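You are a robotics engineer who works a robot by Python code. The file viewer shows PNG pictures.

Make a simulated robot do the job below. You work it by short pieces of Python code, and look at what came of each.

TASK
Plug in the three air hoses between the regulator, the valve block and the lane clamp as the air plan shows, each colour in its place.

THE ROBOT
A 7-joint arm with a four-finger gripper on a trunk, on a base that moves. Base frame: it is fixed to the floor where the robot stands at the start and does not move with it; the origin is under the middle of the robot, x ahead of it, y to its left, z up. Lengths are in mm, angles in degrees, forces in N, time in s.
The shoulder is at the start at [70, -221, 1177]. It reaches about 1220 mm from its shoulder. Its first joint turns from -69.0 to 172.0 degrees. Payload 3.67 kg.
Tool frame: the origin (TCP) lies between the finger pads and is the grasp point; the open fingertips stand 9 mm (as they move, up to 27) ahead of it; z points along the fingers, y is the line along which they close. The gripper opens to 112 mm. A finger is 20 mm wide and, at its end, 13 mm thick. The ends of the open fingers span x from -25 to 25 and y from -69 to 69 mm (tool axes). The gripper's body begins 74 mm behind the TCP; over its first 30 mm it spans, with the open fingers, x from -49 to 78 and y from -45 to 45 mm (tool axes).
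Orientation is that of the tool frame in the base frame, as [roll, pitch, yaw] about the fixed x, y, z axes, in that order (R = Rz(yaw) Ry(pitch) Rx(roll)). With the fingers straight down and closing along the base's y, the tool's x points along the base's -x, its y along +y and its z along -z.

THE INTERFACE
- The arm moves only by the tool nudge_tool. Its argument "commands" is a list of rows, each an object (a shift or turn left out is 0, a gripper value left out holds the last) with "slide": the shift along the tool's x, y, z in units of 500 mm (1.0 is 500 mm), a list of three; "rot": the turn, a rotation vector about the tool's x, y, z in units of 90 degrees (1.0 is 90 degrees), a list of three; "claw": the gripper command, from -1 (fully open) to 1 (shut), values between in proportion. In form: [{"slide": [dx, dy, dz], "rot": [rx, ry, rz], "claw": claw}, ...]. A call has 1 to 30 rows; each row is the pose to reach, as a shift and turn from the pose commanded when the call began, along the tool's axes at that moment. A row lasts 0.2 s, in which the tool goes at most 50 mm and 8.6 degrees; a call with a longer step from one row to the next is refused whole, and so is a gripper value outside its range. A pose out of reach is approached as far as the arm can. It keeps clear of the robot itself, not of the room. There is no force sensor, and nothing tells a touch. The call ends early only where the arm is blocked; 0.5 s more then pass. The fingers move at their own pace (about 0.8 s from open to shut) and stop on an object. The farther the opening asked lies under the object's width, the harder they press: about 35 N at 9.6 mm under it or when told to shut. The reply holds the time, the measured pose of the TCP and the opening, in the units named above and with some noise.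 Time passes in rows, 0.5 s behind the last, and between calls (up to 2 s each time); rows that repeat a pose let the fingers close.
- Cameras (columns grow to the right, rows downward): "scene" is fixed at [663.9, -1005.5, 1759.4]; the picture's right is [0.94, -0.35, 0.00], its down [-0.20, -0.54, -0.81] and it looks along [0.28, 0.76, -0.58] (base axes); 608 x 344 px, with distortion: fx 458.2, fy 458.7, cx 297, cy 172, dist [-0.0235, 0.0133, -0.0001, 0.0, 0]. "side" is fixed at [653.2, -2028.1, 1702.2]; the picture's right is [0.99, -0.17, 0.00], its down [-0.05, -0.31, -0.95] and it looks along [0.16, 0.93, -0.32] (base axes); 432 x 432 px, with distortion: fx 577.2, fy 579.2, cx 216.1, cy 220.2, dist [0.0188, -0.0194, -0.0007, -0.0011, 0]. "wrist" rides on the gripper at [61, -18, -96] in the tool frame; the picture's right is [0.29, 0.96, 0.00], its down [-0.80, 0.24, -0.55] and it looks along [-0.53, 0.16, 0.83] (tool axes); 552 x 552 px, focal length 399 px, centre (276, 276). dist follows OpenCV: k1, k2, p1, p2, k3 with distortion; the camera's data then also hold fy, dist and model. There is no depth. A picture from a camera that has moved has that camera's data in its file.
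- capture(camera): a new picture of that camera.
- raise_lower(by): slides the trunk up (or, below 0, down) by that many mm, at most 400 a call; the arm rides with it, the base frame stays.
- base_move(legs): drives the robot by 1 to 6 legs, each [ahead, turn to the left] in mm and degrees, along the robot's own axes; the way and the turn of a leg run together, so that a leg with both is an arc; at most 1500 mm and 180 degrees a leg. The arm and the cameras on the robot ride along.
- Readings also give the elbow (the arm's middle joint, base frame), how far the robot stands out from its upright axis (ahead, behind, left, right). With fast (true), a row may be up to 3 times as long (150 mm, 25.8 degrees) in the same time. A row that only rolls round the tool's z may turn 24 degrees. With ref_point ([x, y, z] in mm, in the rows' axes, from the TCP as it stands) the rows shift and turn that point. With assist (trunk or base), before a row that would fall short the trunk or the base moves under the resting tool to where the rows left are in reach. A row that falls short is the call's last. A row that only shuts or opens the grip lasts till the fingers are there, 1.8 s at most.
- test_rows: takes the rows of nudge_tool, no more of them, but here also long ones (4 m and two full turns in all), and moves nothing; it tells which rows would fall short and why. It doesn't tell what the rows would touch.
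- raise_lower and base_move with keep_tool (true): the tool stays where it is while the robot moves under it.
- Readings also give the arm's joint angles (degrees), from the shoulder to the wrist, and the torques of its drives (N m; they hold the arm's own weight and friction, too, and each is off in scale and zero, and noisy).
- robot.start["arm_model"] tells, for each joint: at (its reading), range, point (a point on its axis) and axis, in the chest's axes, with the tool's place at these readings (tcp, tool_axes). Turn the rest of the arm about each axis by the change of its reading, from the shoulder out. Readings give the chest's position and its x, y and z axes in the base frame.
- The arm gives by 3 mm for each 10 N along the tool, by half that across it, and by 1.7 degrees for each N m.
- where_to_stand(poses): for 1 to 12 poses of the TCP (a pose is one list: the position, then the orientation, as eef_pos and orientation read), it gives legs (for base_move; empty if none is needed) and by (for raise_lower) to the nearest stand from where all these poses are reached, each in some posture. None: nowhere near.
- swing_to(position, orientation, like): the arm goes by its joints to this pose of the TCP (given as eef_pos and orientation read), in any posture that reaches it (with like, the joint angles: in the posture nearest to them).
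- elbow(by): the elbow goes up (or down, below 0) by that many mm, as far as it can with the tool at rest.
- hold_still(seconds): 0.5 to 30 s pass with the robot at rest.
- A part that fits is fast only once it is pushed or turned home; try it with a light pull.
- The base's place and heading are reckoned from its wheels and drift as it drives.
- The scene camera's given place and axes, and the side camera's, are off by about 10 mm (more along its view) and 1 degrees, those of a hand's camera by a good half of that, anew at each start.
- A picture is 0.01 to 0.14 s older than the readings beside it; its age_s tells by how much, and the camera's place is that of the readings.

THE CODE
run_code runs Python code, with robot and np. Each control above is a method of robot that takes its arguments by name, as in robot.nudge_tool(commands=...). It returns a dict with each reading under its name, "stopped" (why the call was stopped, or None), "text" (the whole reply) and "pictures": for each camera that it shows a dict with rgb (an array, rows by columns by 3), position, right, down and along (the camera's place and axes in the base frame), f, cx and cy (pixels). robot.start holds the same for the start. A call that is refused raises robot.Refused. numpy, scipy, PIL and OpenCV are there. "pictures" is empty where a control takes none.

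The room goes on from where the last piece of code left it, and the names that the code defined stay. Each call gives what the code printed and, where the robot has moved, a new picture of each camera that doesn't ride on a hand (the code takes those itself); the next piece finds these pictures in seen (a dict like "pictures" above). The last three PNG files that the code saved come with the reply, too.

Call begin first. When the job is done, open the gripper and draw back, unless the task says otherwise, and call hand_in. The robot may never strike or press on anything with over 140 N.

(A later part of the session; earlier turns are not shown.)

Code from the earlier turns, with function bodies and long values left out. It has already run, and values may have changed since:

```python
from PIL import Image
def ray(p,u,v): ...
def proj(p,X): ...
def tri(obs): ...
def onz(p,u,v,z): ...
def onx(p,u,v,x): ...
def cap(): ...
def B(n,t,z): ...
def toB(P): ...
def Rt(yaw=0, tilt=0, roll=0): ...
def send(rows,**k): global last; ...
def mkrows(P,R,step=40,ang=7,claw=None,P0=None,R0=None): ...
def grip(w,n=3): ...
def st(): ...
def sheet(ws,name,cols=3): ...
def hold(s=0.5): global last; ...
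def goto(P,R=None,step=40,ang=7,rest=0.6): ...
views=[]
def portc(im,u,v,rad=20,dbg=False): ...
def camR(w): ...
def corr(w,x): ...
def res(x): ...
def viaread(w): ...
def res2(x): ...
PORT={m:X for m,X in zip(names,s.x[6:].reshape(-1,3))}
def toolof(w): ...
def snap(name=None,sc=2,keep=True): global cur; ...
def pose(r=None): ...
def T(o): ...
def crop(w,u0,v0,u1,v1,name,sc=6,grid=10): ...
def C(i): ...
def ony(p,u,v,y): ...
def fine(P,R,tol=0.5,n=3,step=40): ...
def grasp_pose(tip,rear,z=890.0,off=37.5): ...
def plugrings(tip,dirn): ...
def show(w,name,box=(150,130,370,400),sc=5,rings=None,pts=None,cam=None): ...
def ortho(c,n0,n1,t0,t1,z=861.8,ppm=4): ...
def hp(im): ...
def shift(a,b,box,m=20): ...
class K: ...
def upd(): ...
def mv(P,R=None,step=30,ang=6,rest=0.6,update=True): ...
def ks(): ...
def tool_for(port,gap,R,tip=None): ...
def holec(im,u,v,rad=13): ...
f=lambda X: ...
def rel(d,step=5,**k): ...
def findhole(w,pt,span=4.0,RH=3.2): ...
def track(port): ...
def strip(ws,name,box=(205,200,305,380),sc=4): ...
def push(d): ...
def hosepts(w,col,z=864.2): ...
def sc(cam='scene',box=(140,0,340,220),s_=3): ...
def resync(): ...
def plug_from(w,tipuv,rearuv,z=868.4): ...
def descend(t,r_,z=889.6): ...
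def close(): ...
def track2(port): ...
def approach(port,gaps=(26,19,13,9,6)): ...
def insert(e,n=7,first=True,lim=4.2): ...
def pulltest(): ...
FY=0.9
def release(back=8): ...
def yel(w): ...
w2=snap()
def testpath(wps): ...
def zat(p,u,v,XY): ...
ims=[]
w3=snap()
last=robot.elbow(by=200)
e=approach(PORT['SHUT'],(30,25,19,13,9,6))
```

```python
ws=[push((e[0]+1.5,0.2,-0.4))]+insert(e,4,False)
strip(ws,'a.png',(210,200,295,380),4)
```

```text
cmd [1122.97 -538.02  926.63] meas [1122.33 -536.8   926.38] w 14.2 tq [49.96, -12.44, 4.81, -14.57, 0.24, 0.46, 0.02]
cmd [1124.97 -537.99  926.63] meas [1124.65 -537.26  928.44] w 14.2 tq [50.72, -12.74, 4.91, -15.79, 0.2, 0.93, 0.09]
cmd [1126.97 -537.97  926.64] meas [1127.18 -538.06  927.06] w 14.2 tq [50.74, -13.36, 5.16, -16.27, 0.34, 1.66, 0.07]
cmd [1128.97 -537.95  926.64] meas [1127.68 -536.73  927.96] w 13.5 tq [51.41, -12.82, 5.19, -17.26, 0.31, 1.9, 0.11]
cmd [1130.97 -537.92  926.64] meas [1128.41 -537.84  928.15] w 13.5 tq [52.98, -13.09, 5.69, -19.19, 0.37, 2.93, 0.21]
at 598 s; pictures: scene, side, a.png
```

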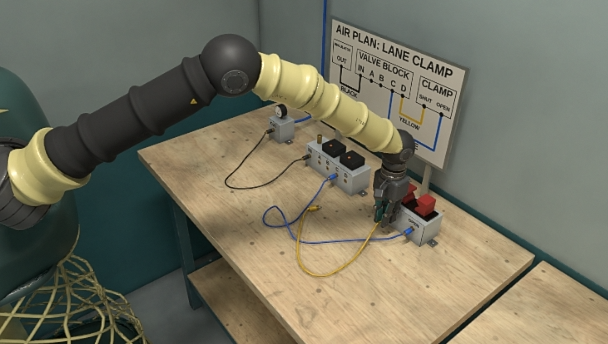

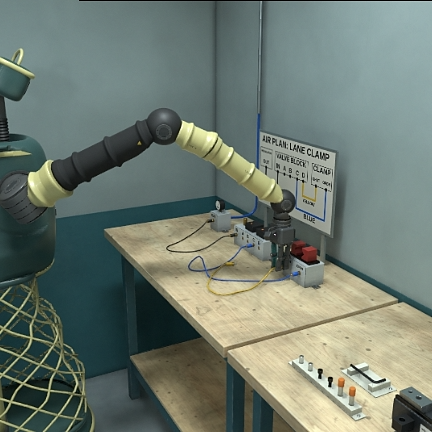

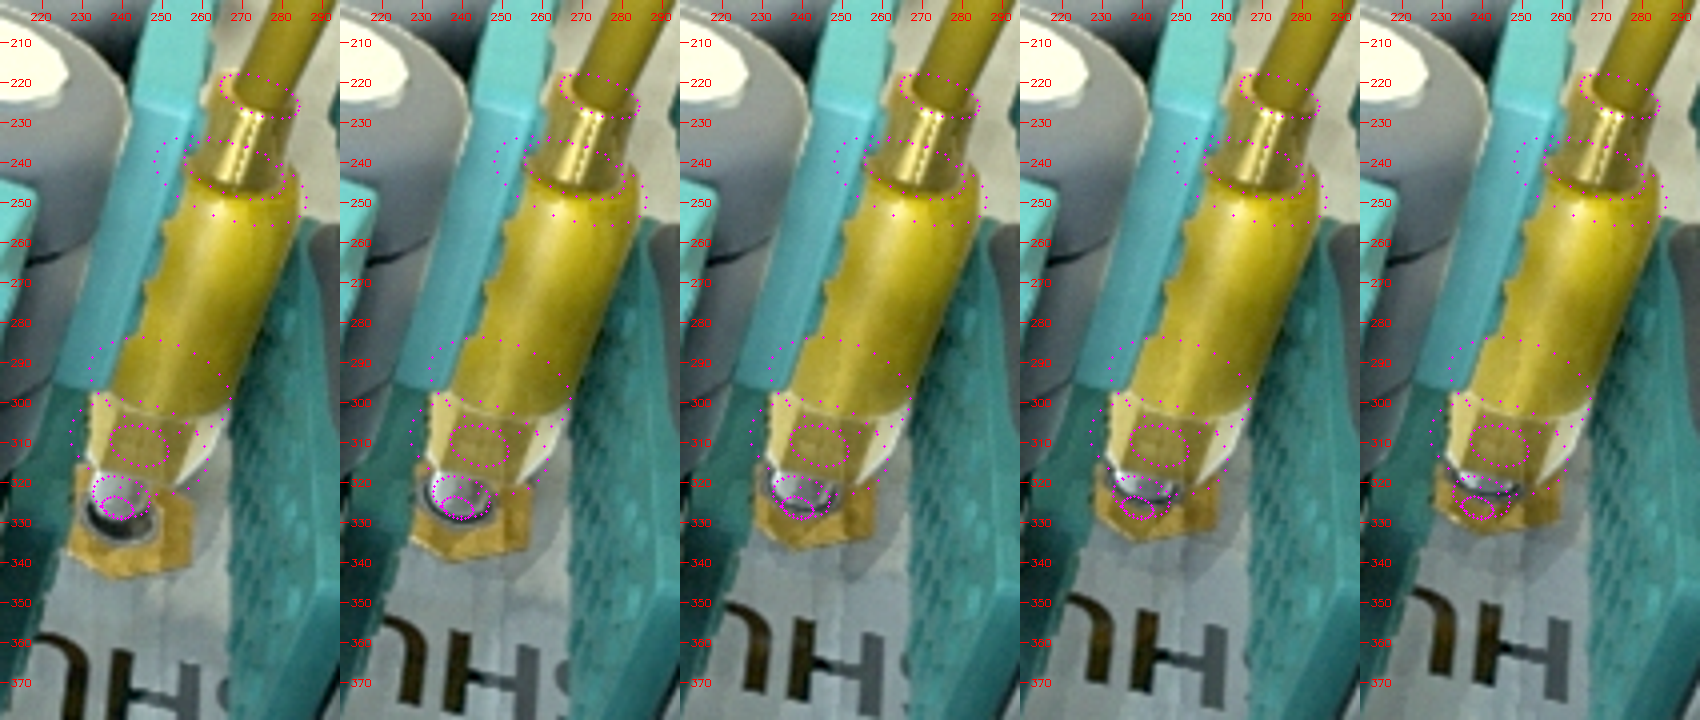

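```python
ws=insert(e,7,False,4.9)
strip(ws[-5:],'a.png',(210,200,295,380),4)
wp=pulltest()
strip(wp[-5:],'b.png',(210,200,295,380),4)
```

```text
cmd [1132.97 -537.9   926.65] meas [1129.85 -537.67  928.2 ] w 13.8 tq [53.99, -13.8, 6.52, -20.5, 0.46, 3.74, 0.21]
cmd [1134.97 -537.88  926.65] meas [1132.8  -536.58  928.29] w 13.8 tq [52.8, -12.45, 5.23, -19.6, 0.21, 2.85, 0.16]
cmd [1136.97 -537.85  926.66] meas [1131.6  -537.69  927.64] w 13.8 tq [53.43, -14.2, 6.36, -19.92, 0.48, 3.47, 0.12]
cmd [1138.97 -537.83  926.66] meas [1131.73 -537.68  927.62] w 13.8 tq [53.55, -15.05, 7.37, -21.24, 0.65, 4.4, 0.15]
cmd [1140.97 -537.81  926.66] meas [1133.46 -538.34  928.  ] w 13.4 tq [55.4, -15.81, 7.87, -24.87, 0.74, 6.06, 0.19]
cmd [1134.47 -537.88  926.65] meas [1132.45 -536.77  928.36] w 13.4 tq [51.98, -12.67, 5.36, -17.29, 0.24, 1.85, 0.03]
cmd [1133.27 -537.9   926.65] meas [1133.36 -537.48  927.5 ] w 13.4 tq [51.76, -12.94, 5.34, -16.31, 0.38, 1.26, 0.11]
cmd [1132.07 -537.91  926.65] meas [1133.06 -536.44  928.1 ] w 13.4 tq [49.86, -11.08, 4.64, -13.5, 0.2, 0.22, 0.12]
cmd [1130.87 -537.93  926.64] meas [1133.52 -537.2   928.4 ] w 13.4 tq [48.08, -10.84, 3.57, -11.81, -0.05, -0.88, 0.1]
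at 608 s; pictures: scene, side, a.png, b.png
```

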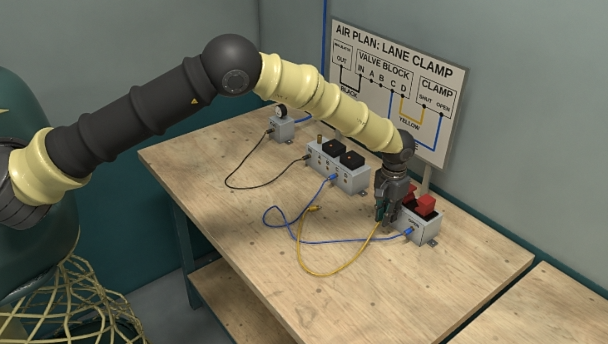

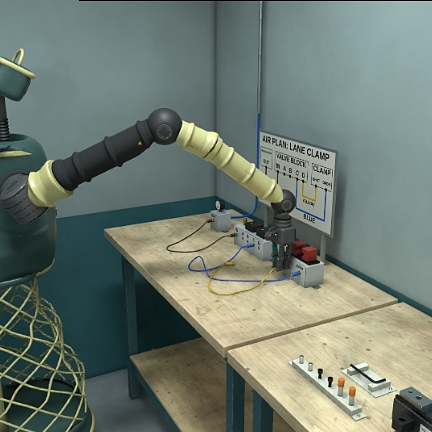

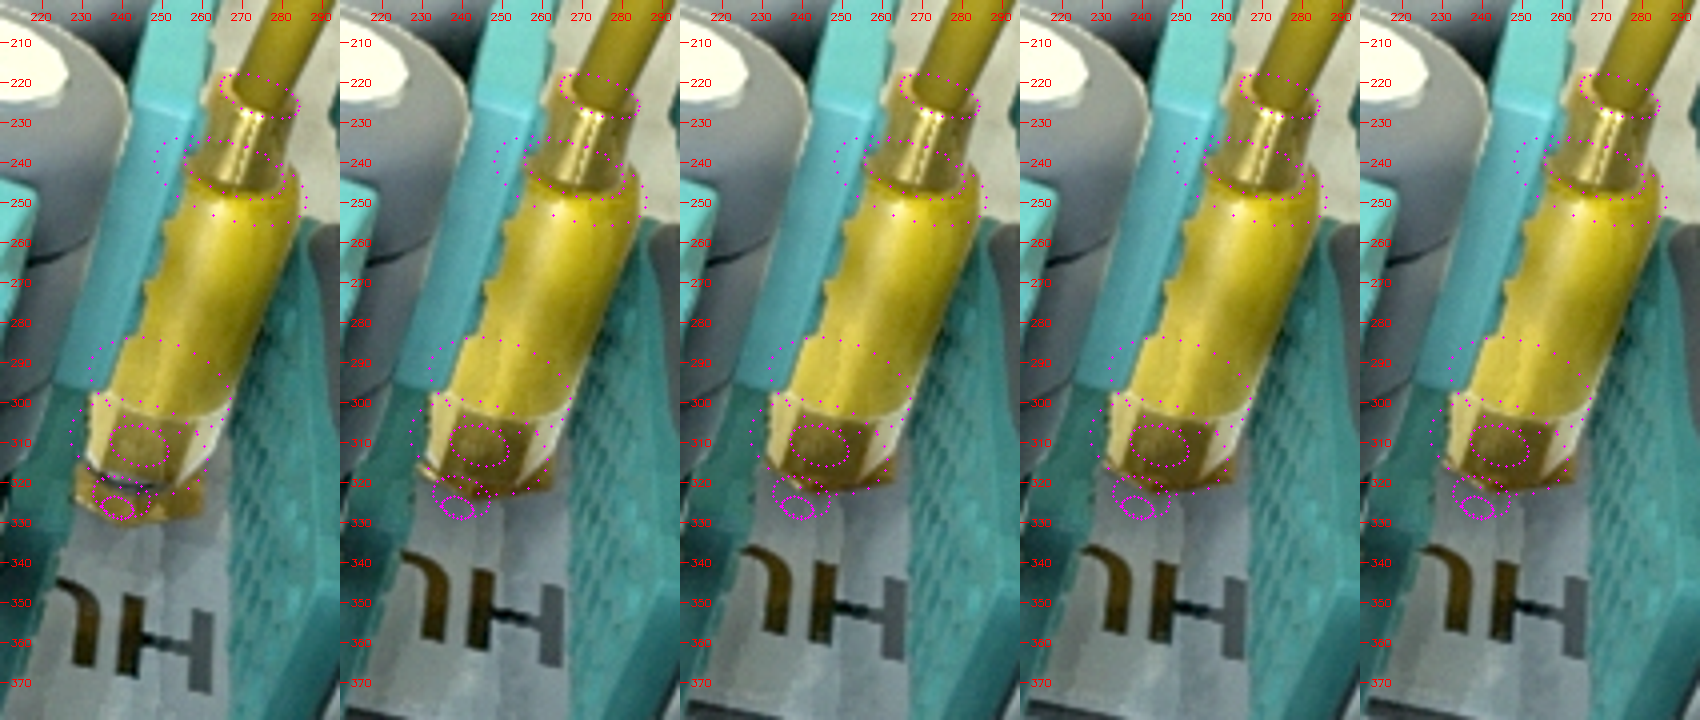

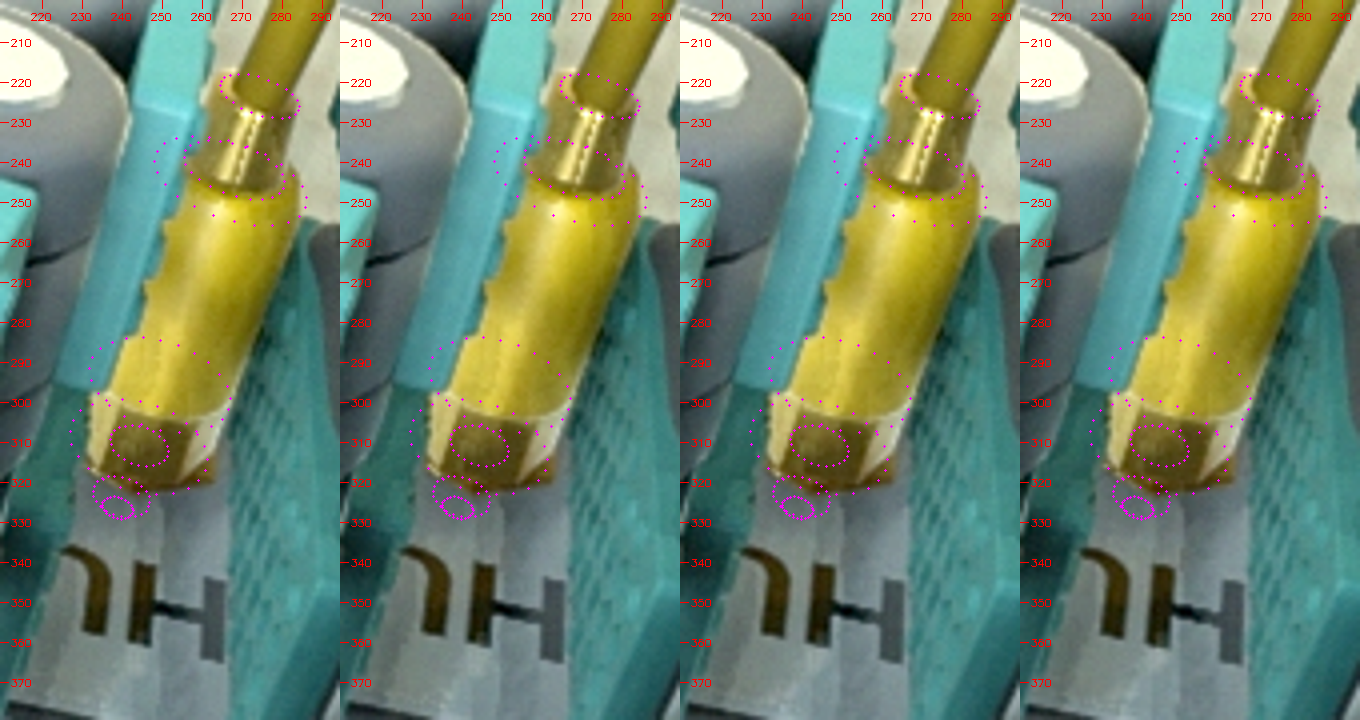

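```python
release()
mv(B(1040,-450,1000),Rt(0)); grip(112,5); hold()
mv(B(1010,-365,950),Rt(-10,-10)); ks(); wA=snap('a.png')
Image.fromarray(ortho(wA['c'],920,1120,-450,-270,z=866,ppm=5)).save('b.png')
```

```text
cmd [1135.37 -537.87  926.65] meas [1132.94 -537.59  927.03] w 13.4 tq [50.49, -13.32, 5.43, -16.5, 0.45, 1.86, 0.12]
cmd [1132.77 -537.9   926.65] meas [1133.11 -537.62  929.19] w 13.4 tq [49.02, -12.06, 4.33, -13.54, 0.22, -0.05, -0.01]
K [1009.58 -365.4   949.59] yaw -10.0 pitch -10.0 inn [-0.72 -0.69 -0.71] [ 0.22 -0.08 -0.  ] w 111.7 tq [46.34, -7.17, 2.82, -12.2, 0.2, 0.19, 0.07]
at 621 s; pictures: scene, side, a.png, b.png
```

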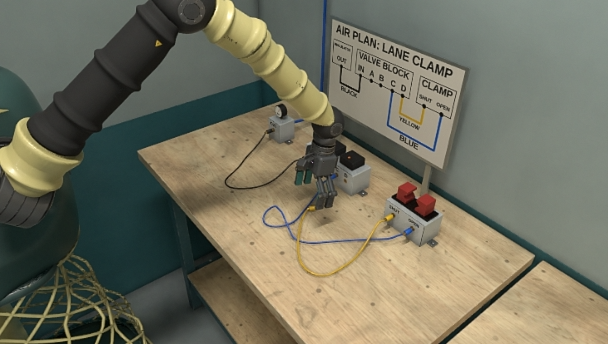

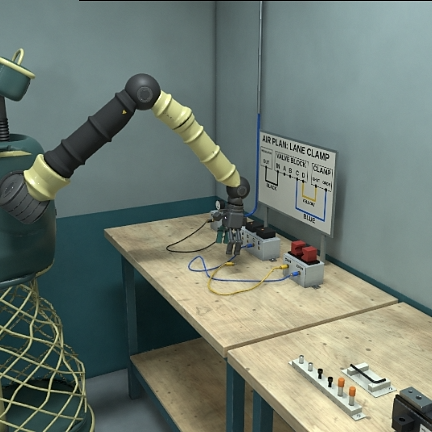

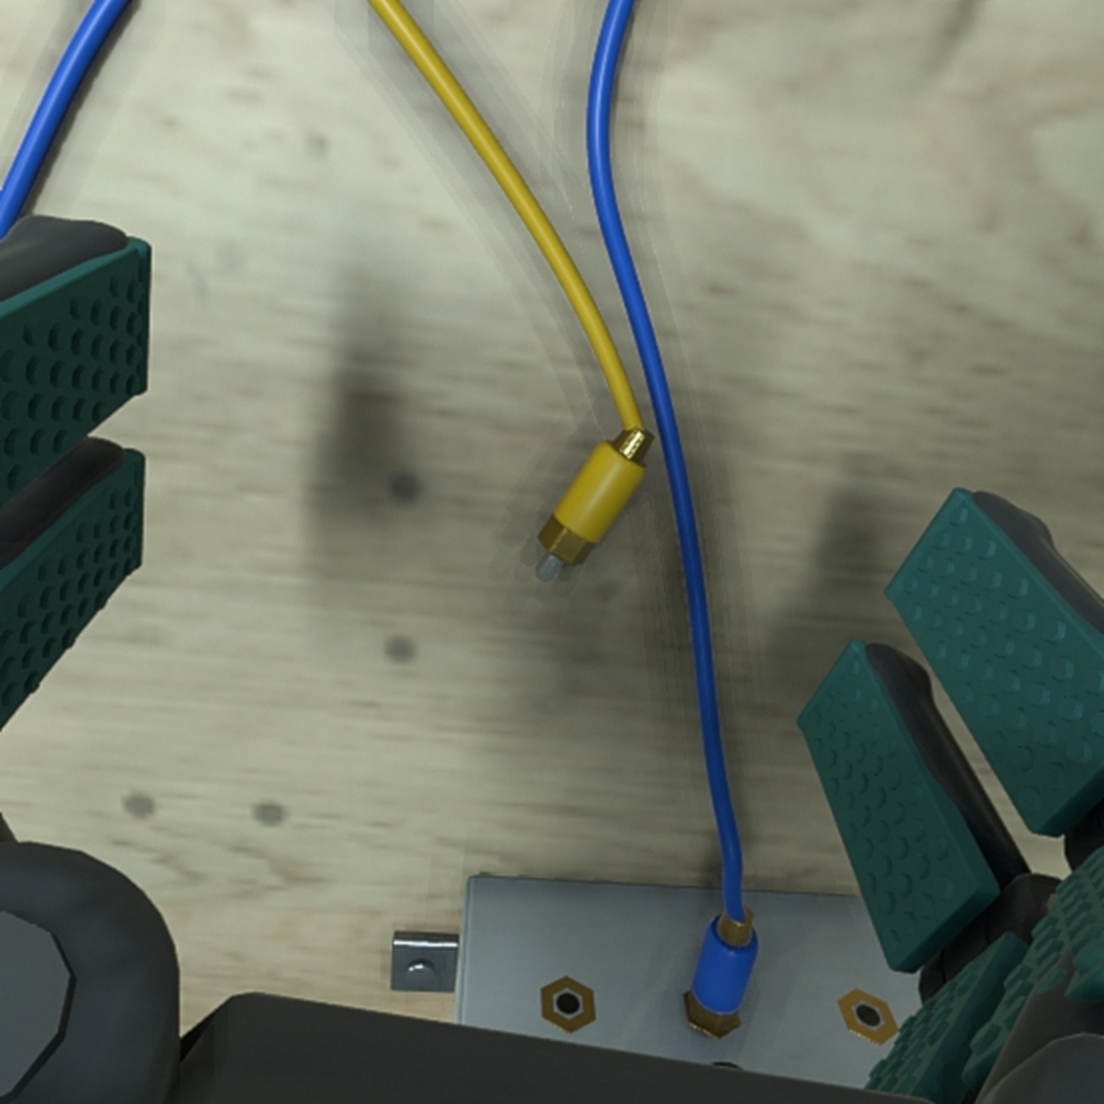

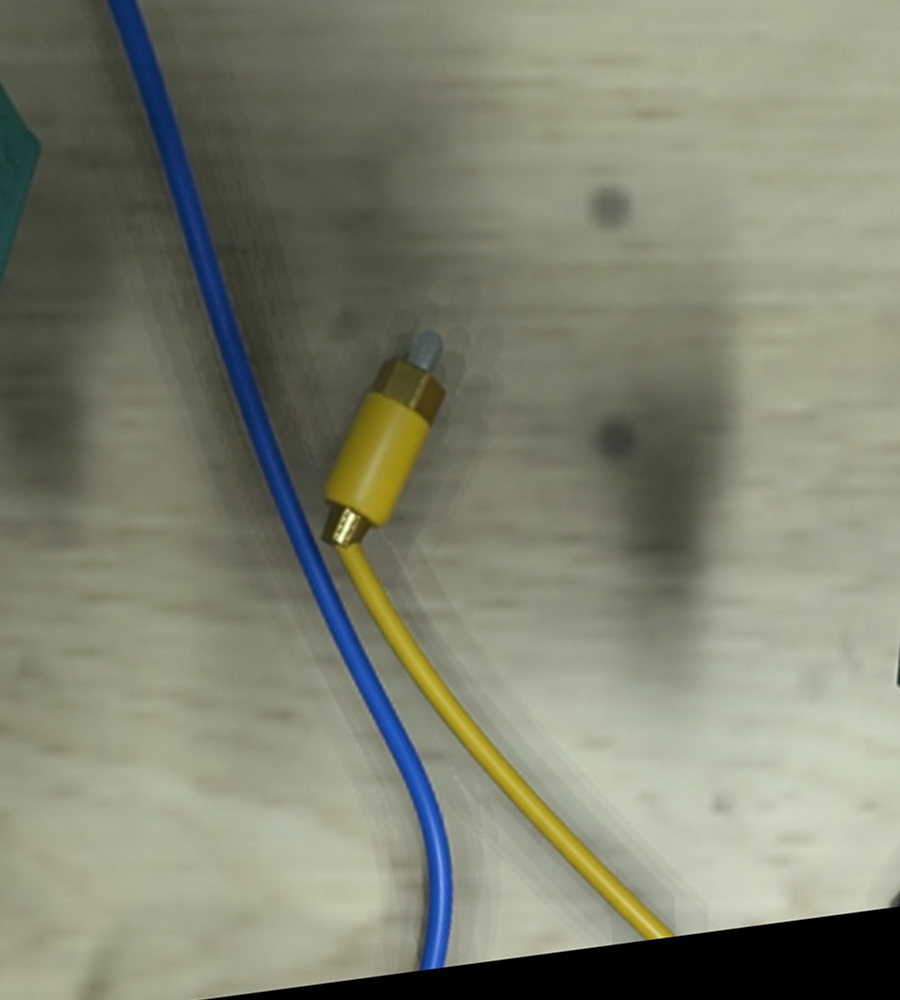

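```python
t,r_=plug_from(wA,(272,288.5),(319.5,216))
grip(23,6); hold()
Pg,Rg,yw=grasp_pose(t,r_,z=889.8,off=-2.5); print(yw)
mv(Pg+[0,0,26],Rg,step=15); mv(Pg+[0,0,20],Rg,step=15); ks(); w0=snap('b.png')
im=w0['rgb'].astype(int); vv,uu=np.nonzero((im[...,2]>im[...,0]+35)&(im[...,2]>im[...,1]+20))
show(w0,'a.png',(190,60,400,280),5,rings=plugrings(t,t-r_),pts=[Pg+Rg@[x,y,27] for x in (4.5,25.5) for y in (-24.5,-11.5,11.5,24.5)])
```

```text
len 44.4 [1052.35 -356.04  868.7 ] [1010.66 -337.79  868.74]
-23.63847833567659
K [1054.55 -356.86  909.82] yaw -23.6 pitch -0.1 inn [-0.24  0.5   0.05] [-0.02  0.23 -0.14] w 22.9 tq [47.81, -5.78, 1.56, -12.01, 0.21, 0.35, 0.06]
at 626 s; pictures: scene, side, b.png, a.png
```

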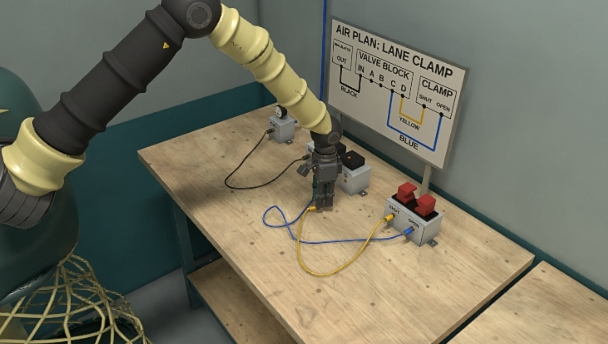

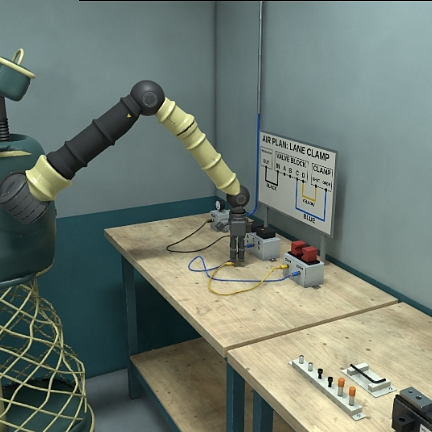

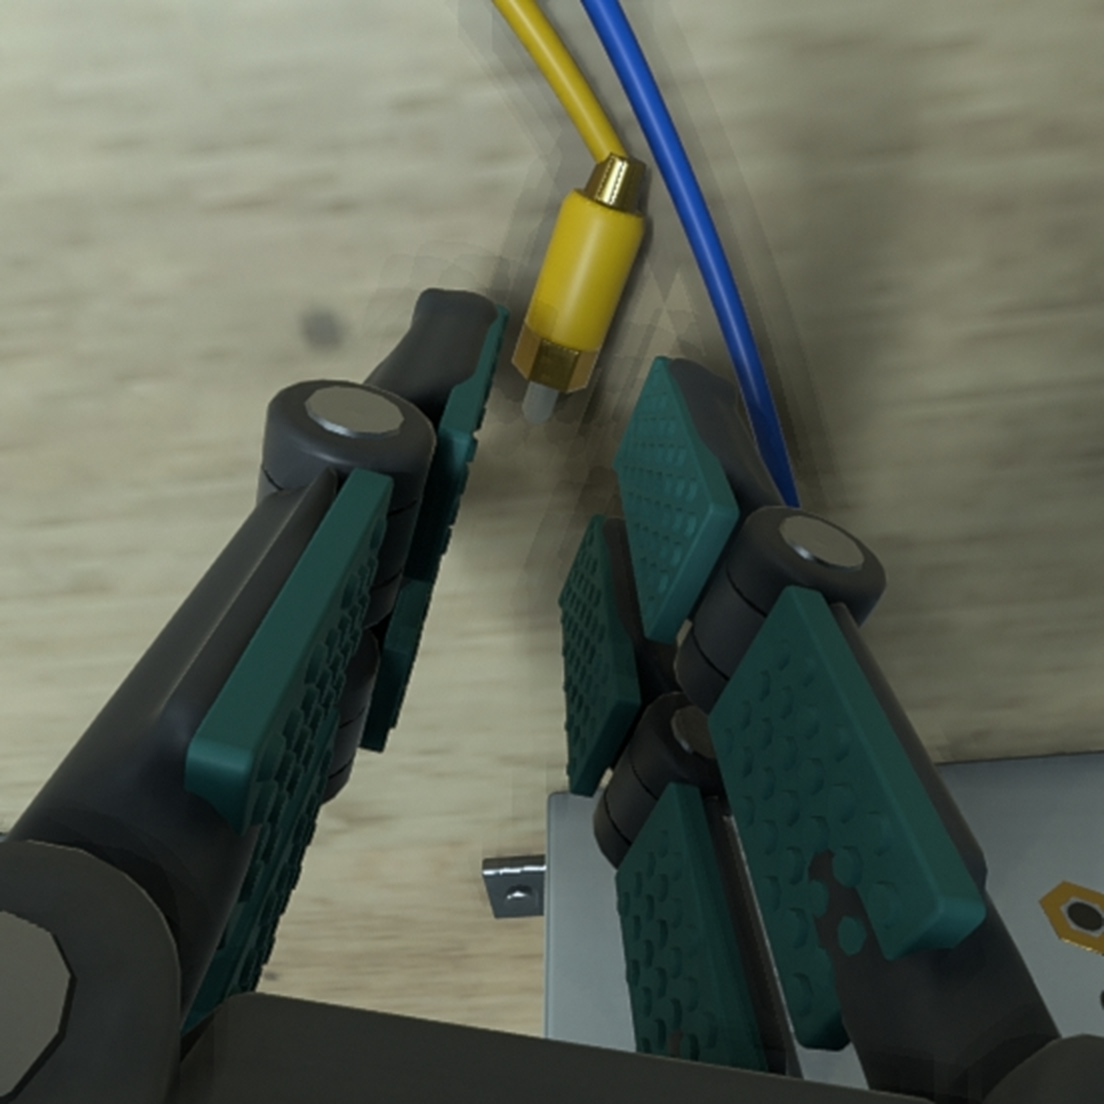

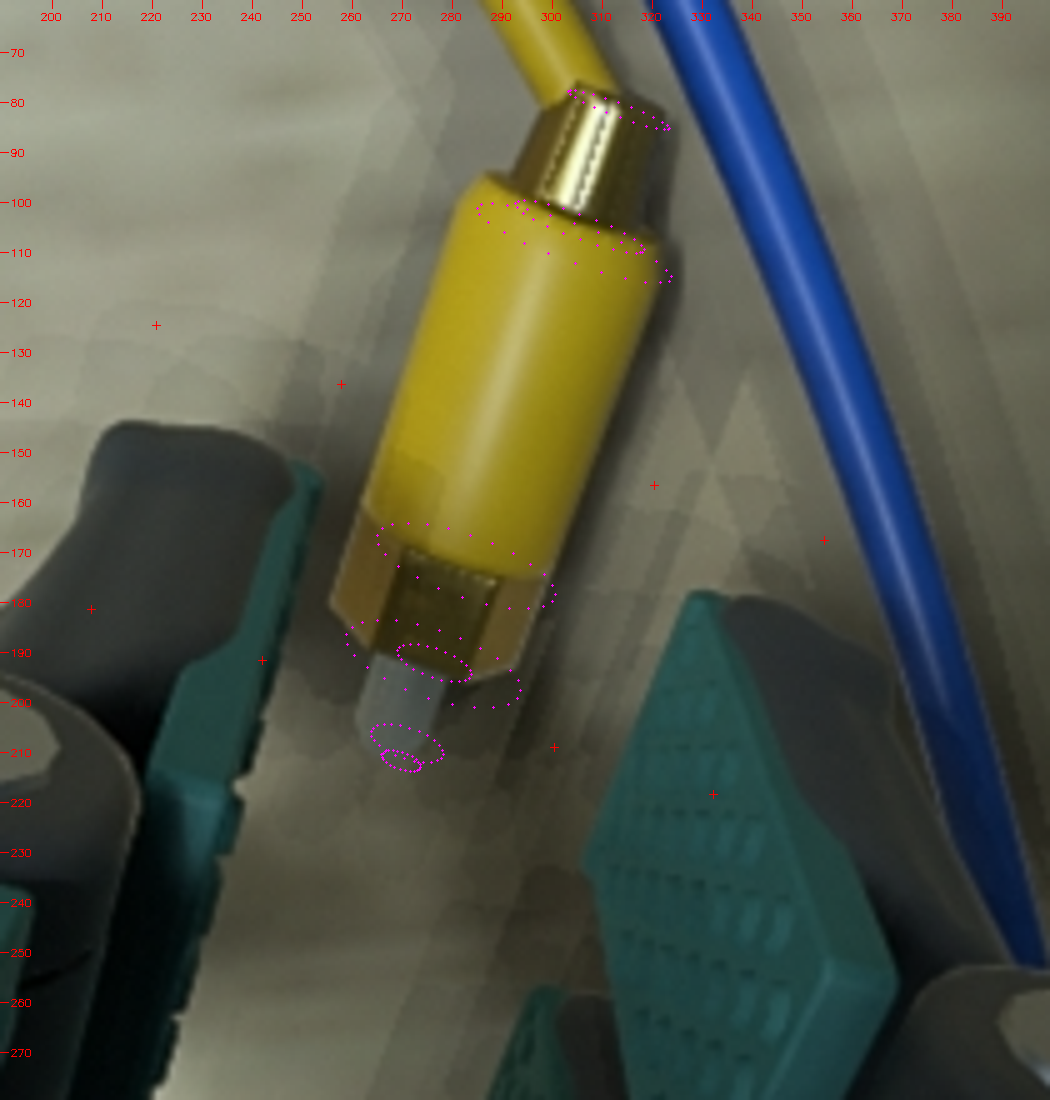

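```python
Pg=Pg+Rg@[1.3,-0.4,0]
mv(Pg+[0,0,4],Rg,step=10); mv(Pg,Rg,step=5); ks()
w1=close()
mv(K.P+[0,0,7],step=5)
mv(B(1080,-402,K.P[2]),Rt(0),step=8,ang=4); w2=snap()
mv(K.P-[0,0,6.5],step=5); ks()
grip(18,3); grip(30,3); hold(); mv(K.P+[0,0,25],step=10); rel((38,0,0),step=15); w=snap()
sheet([w1,w2,w],'b.png'); show(w,'a.png',(190,120,370,330),5)
```

```text
K [1052.94 -356.95  889.84] yaw -23.6 pitch 0.1 inn [-1.39 -0.27  0.17] [-0.27 -0.25 -0.15] w 22.9 tq [47.82, -5.35, 1.96, -11.93, 0.25, 0.4, 0.1]
w 14.0
K [1080.41 -401.74  890.45] yaw -0.2 pitch 0.1 inn [ 0.53 -0.1  -1.15] [ 0.09 -0.14  0.15] w 14.0 tq [49.5, -7.94, 3.61, -12.52, 0.23, 0.38, 0.09]
at 643 s; pictures: scene, side, b.png, a.png
```

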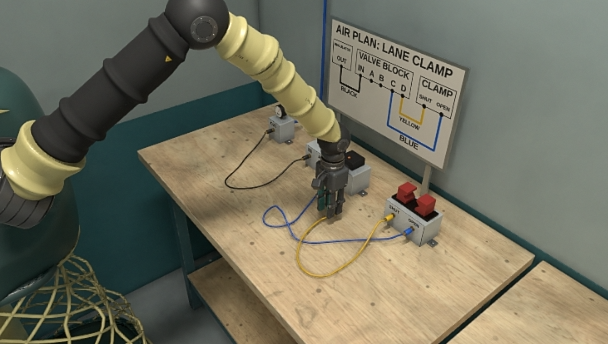

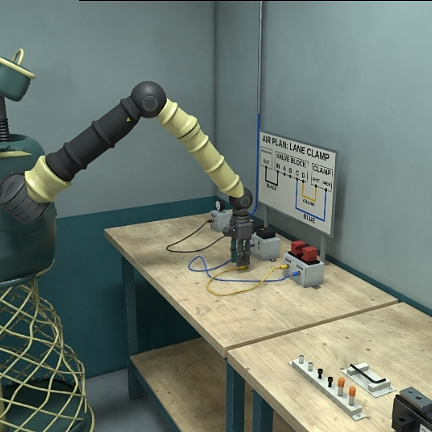

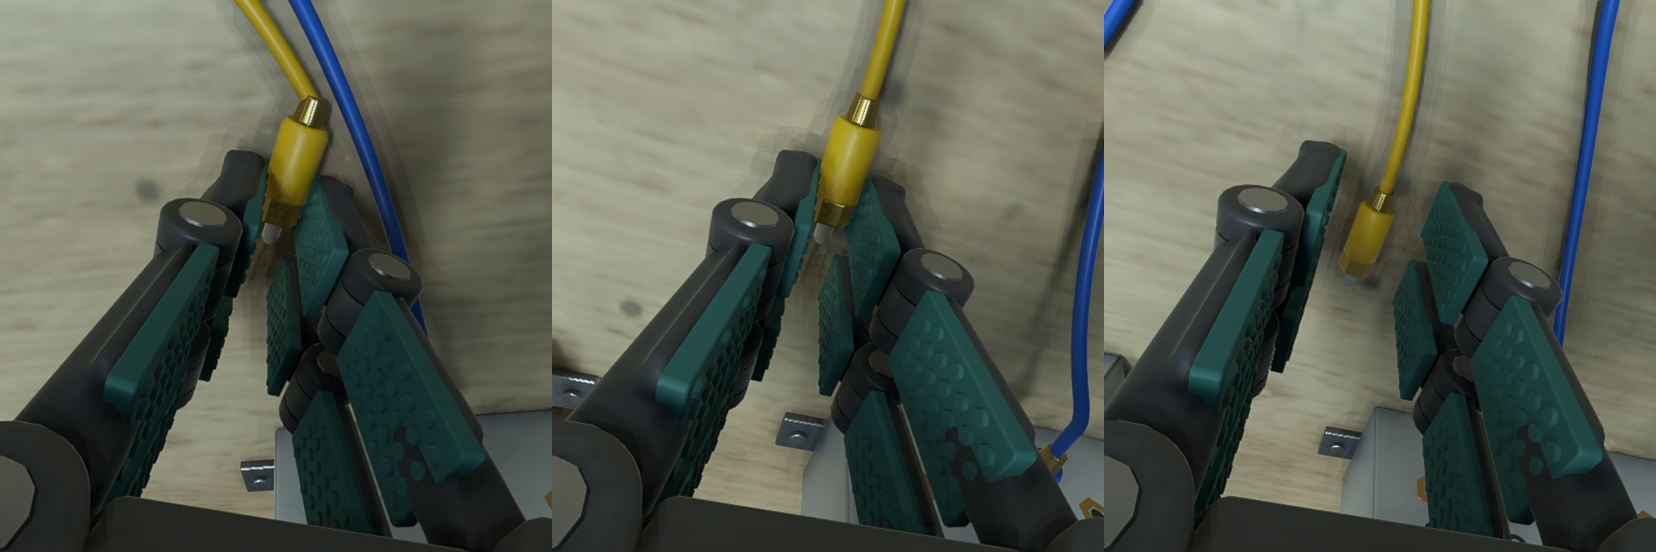

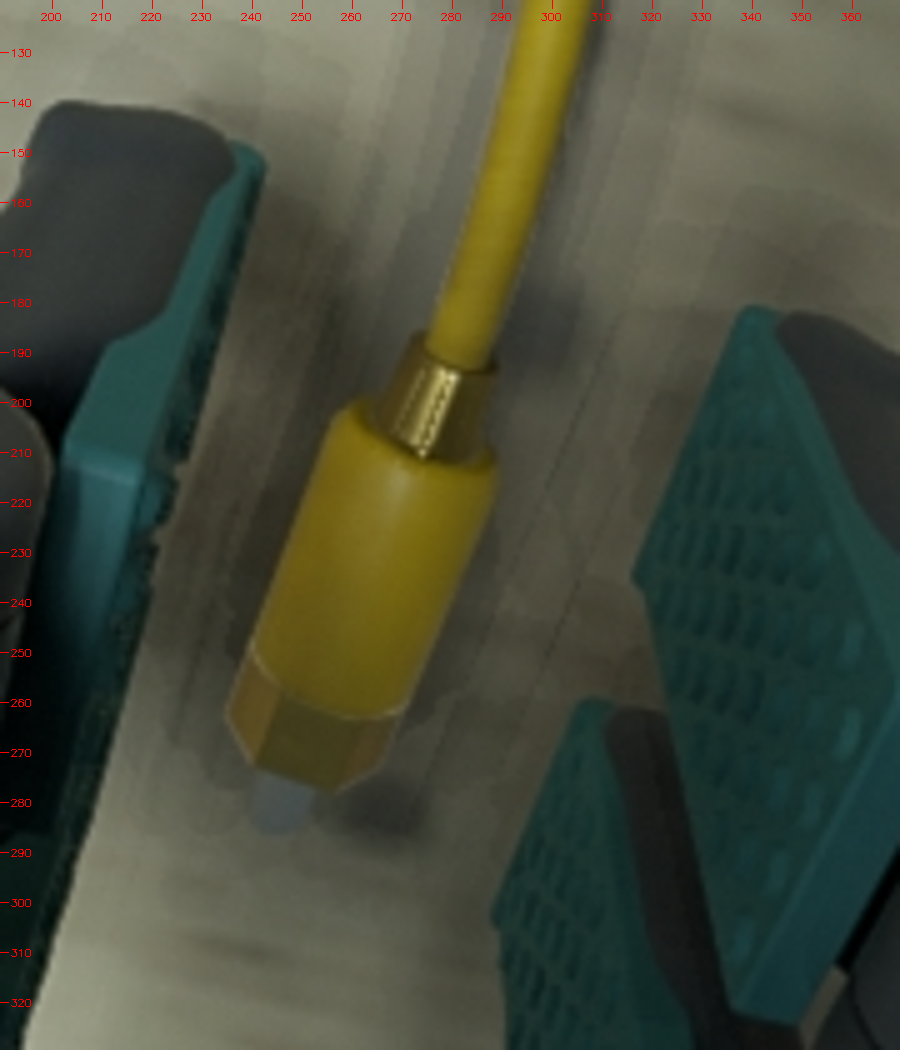

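```python
t,r_=plug_from(w,(245,283.8),(281,189.7))
w0=descend(t,r_,889.6)
TIP=np.array([-36.8,-0.1,K.P[2]-868.4]); print(TIP)
w1=close(); mv(K.P+[0,0,42],step=15)
mv(B(1065,-342,932),Rt(FY),step=12)
mv(tool_for(PORT['D'],35,Rt(FY)),Rt(FY),step=12); ks(); w3=snap('b.png')
strip([w0,w1,w3],'a.png',(200,190,310,410),5)
```

```text
len 45.5 [1079.24 -401.6   868.61] [1033.78 -399.67  868.65]
yaw -2.428834744569442
K [1041.99 -399.83  889.4 ] yaw -2.4 pitch -0.0 inn [-1.35  0.98 -0.95] [-0.18  0.19 -0.11] w 30.2 tq [47.28, -8.35, 3.38, -11.12, 0.23, 0.47, 0.05]
[-36.8  -0.1  21. ]
w 13.5
K [1088.37 -338.06  928.67] yaw 0.9 pitch -0.0 inn [ 0.75 -1.12  1.43] [0.21 0.1  0.14] w 13.5 tq [49.41, -6.31, 3.43, -12.8, 0.26, 0.31, 0.02]
at 656 s; pictures: scene, side, b.png, a.png
```

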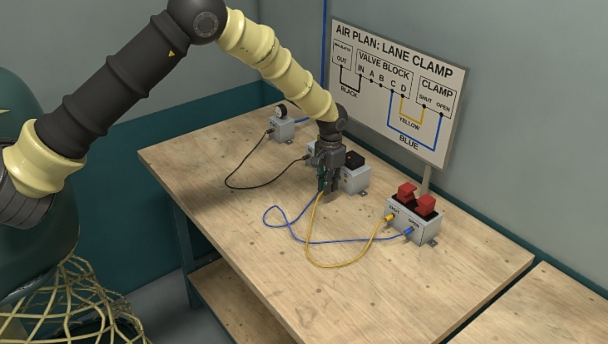

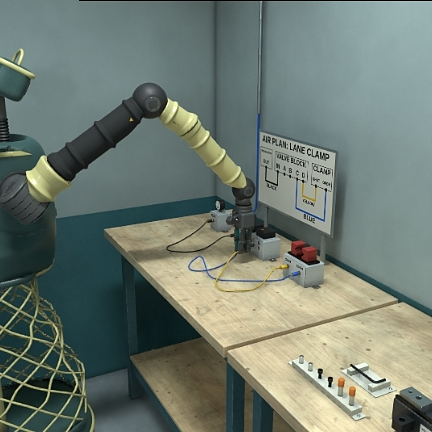

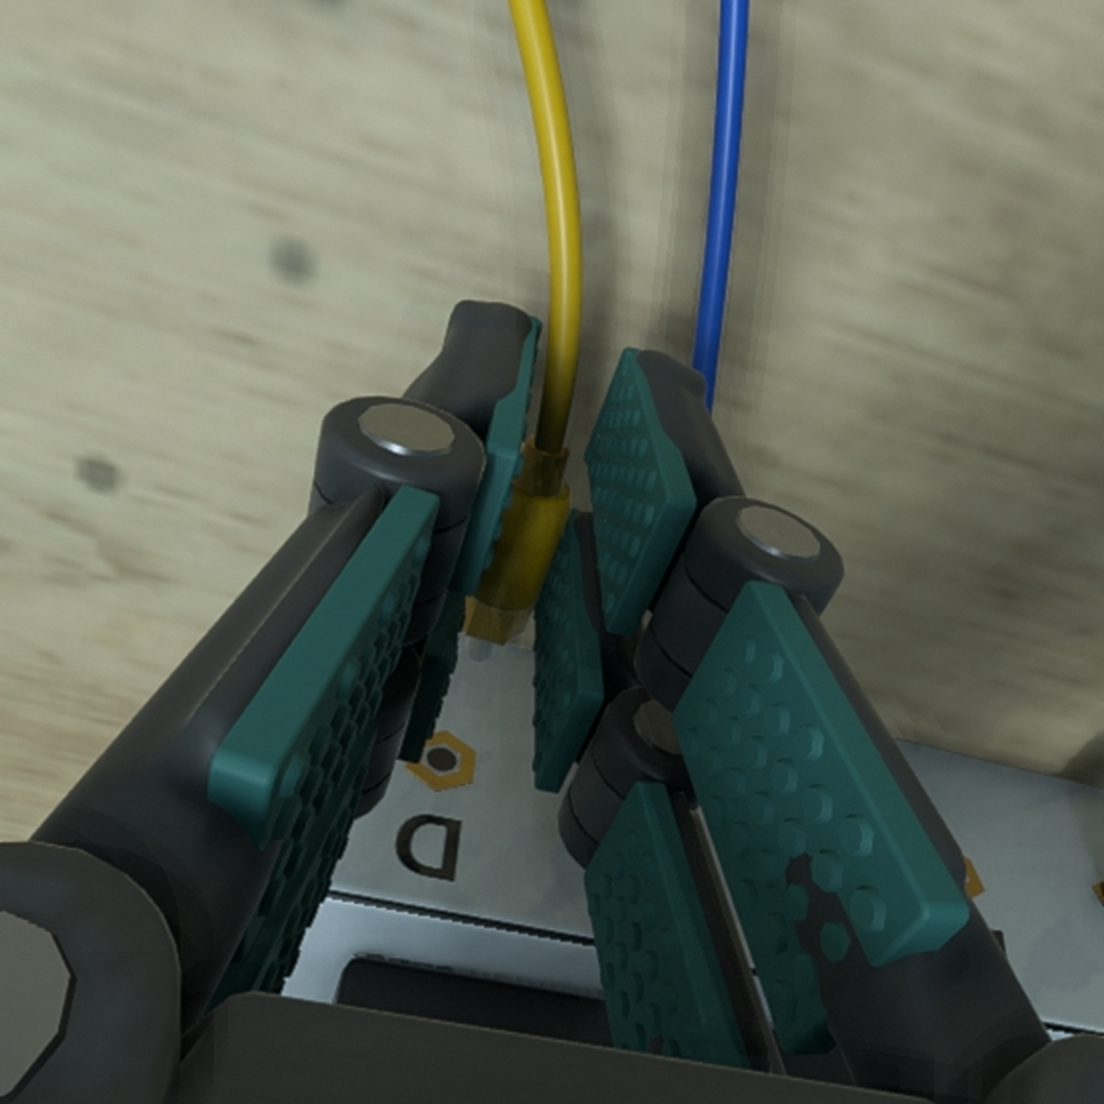

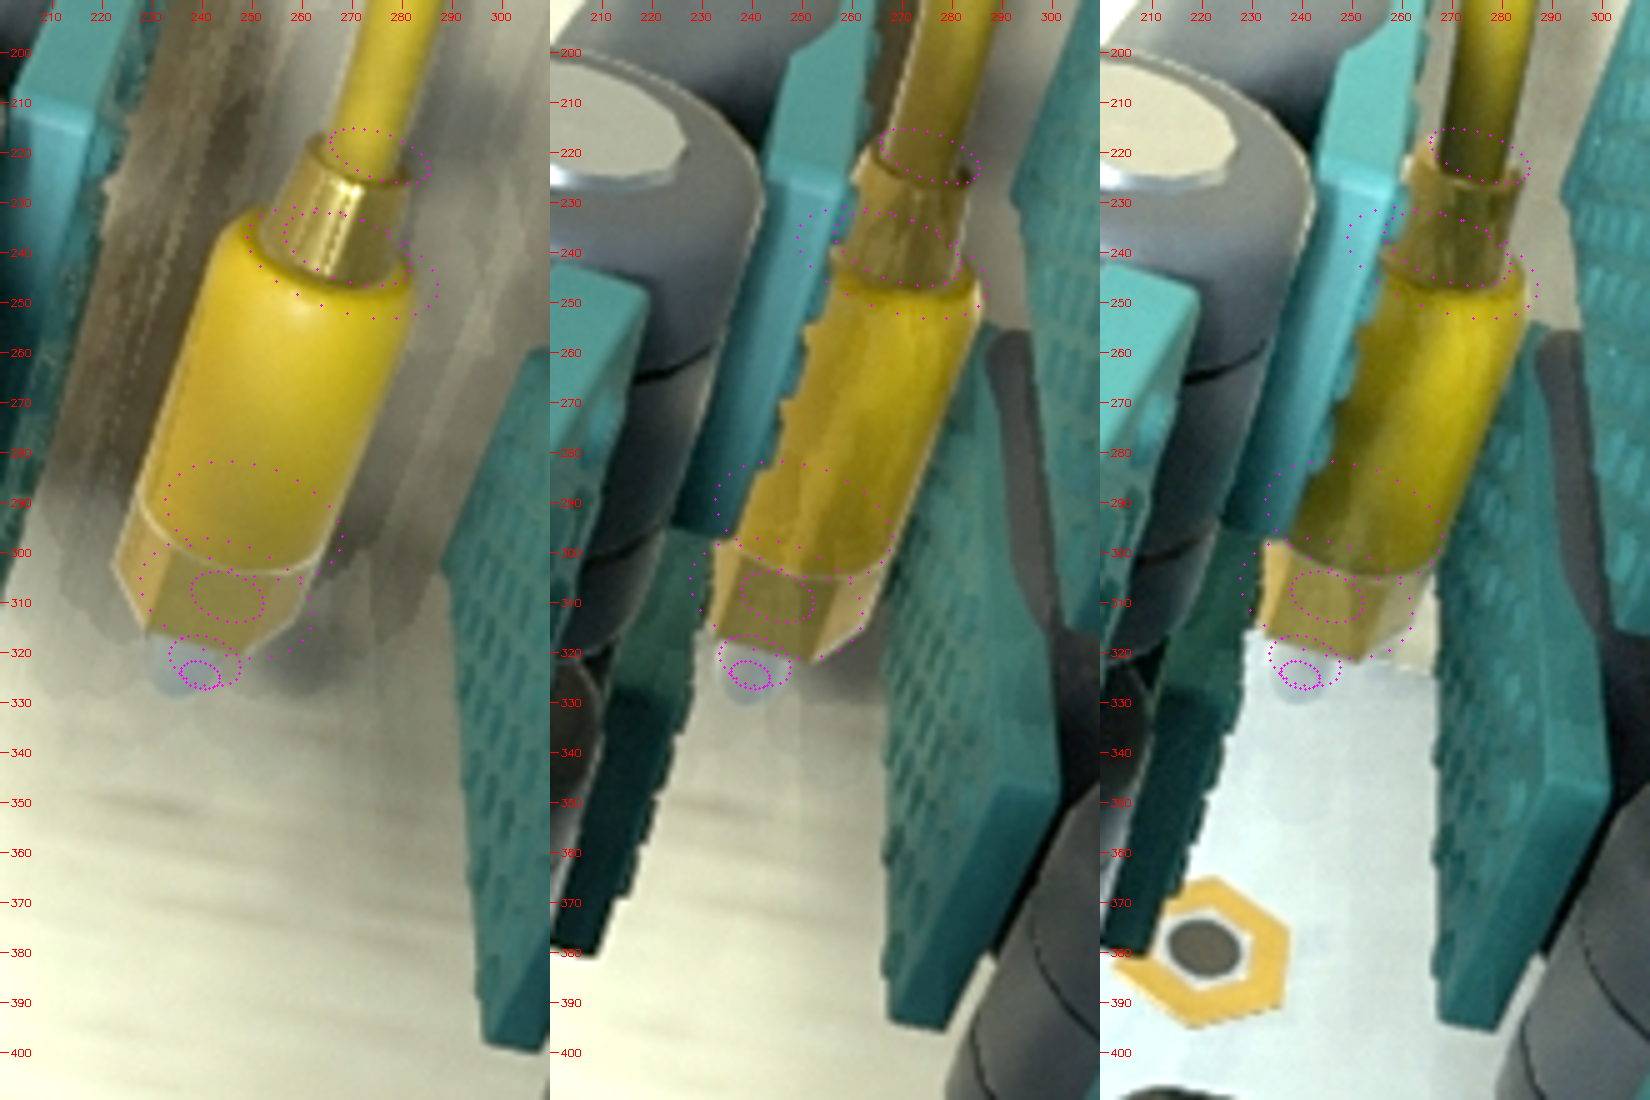

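```python
TIP=np.array([-37.8,-0.1,20.8])
e=approach(PORT['D']); ks()
strip([views[-1]],'a.png',(190,200,320,420),5)
```

```text
K [-33.82   0.38   0.55] raw [-33.31   1.39   1.5 ] fused [-32.76   0.15   1.8 ] score 0.59 tq [-12.8, 0.26, 0.31]
K [-27.32   0.36  -1.03] raw [-28.19   0.66  -1.47] fused [-26.42  -0.2    0.05] score 0.58 tq [-12.98, 0.2, 0.46]
K [-19.71   0.37  -1.12] raw [-19.03  -0.16  -1.3 ] fused [-18.93   0.1   -0.25] score 0.58 tq [-13.03, 0.29, 0.38]
K [-13.71   0.4   -0.86] raw [-13.4    0.83  -0.65] fused [-12.92   0.32  -0.06] score 0.56 tq [-13.27, 0.22, 0.44]
K [-9.63  0.33 -0.83] raw [-8.94  1.06 -0.89] fused [-8.93  0.03 -0.11] score 0.55 tq [-13.02, 0.21, 0.4]
K [-6.86  0.36 -0.77] raw [-7.53  0.59 -0.78] fused [-5.94 -0.31  0.18] score 0.53 tq [-13.24, 0.25, 0.43]
K [1115.35 -337.53  927.39] yaw 0.7 pitch -0.1 inn [-0.78 -0.33  0.08] [ 0.    0.11 -0.05] w 13.5 tq [50.91, -5.14, 3.38, -13.24, 0.25, 0.43, 0.05]
at 663 s; pictures: scene, side, a.png
```

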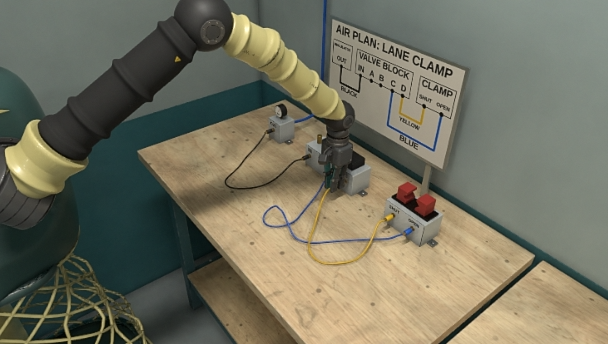

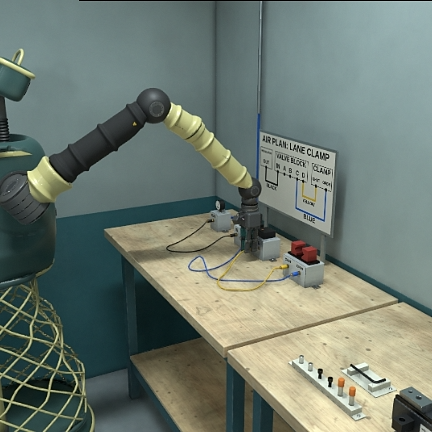

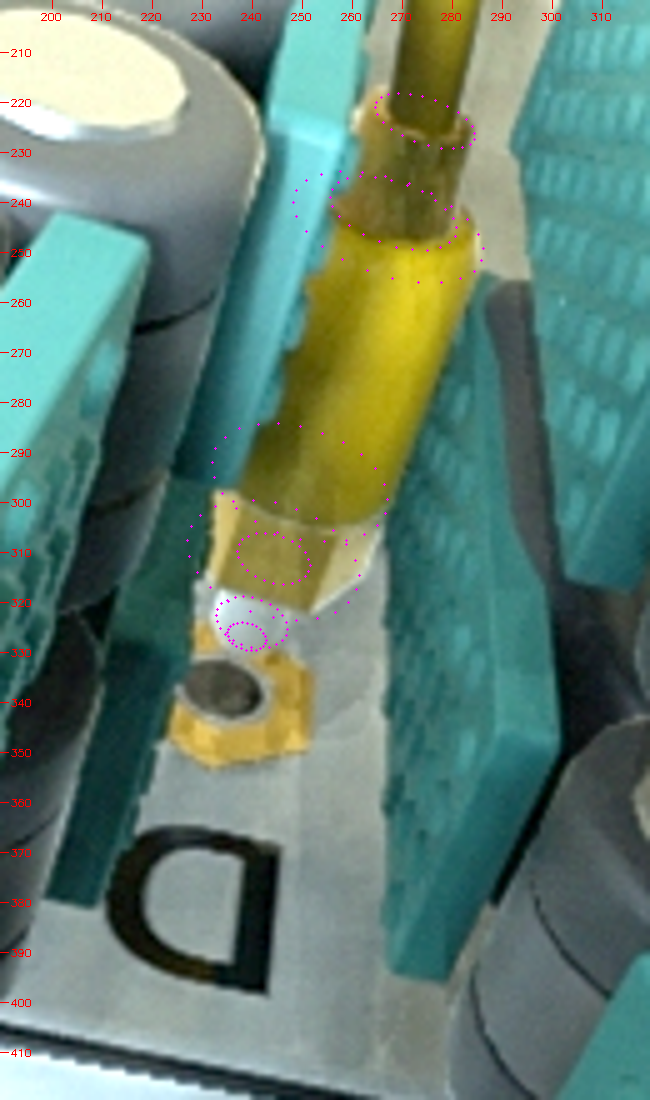

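```python
ws=[push((e[0]+1.5,-0.2,-0.4))]+insert(e,4,False)
strip(ws,'a.png',(210,200,295,380),4)
```

```text
cmd [1119.79 -337.67  927.78] meas [1118.02 -337.15  927.75] w 13.5 tq [50.66, -5.03, 3.7, -13.51, 0.21, 0.5, 0.08]
cmd [1121.79 -337.64  927.78] meas [1121.61 -337.43  927.56] w 13.5 tq [52.7, -3.97, 2.79, -14.67, -0.04, 0.77, 0.16]
cmd [1123.79 -337.62  927.78] meas [1123.13 -335.44  927.23] w 13.5 tq [53.03, -4.28, 2.21, -15.95, -0.1, 1.24, 0.2]
cmd [1125.79 -337.59  927.77] meas [1123.92 -337.64  928.09] w 13.5 tq [53.32, -4.24, 2.45, -16.93, -0.1, 1.81, 0.18]
cmd [1127.79 -337.57  927.77] meas [1125.18 -337.02  926.54] w 13.5 tq [55.54, -5.09, 2.91, -18.55, 0.04, 2.16, 0.17]
at 669 s; pictures: scene, side, a.png
```

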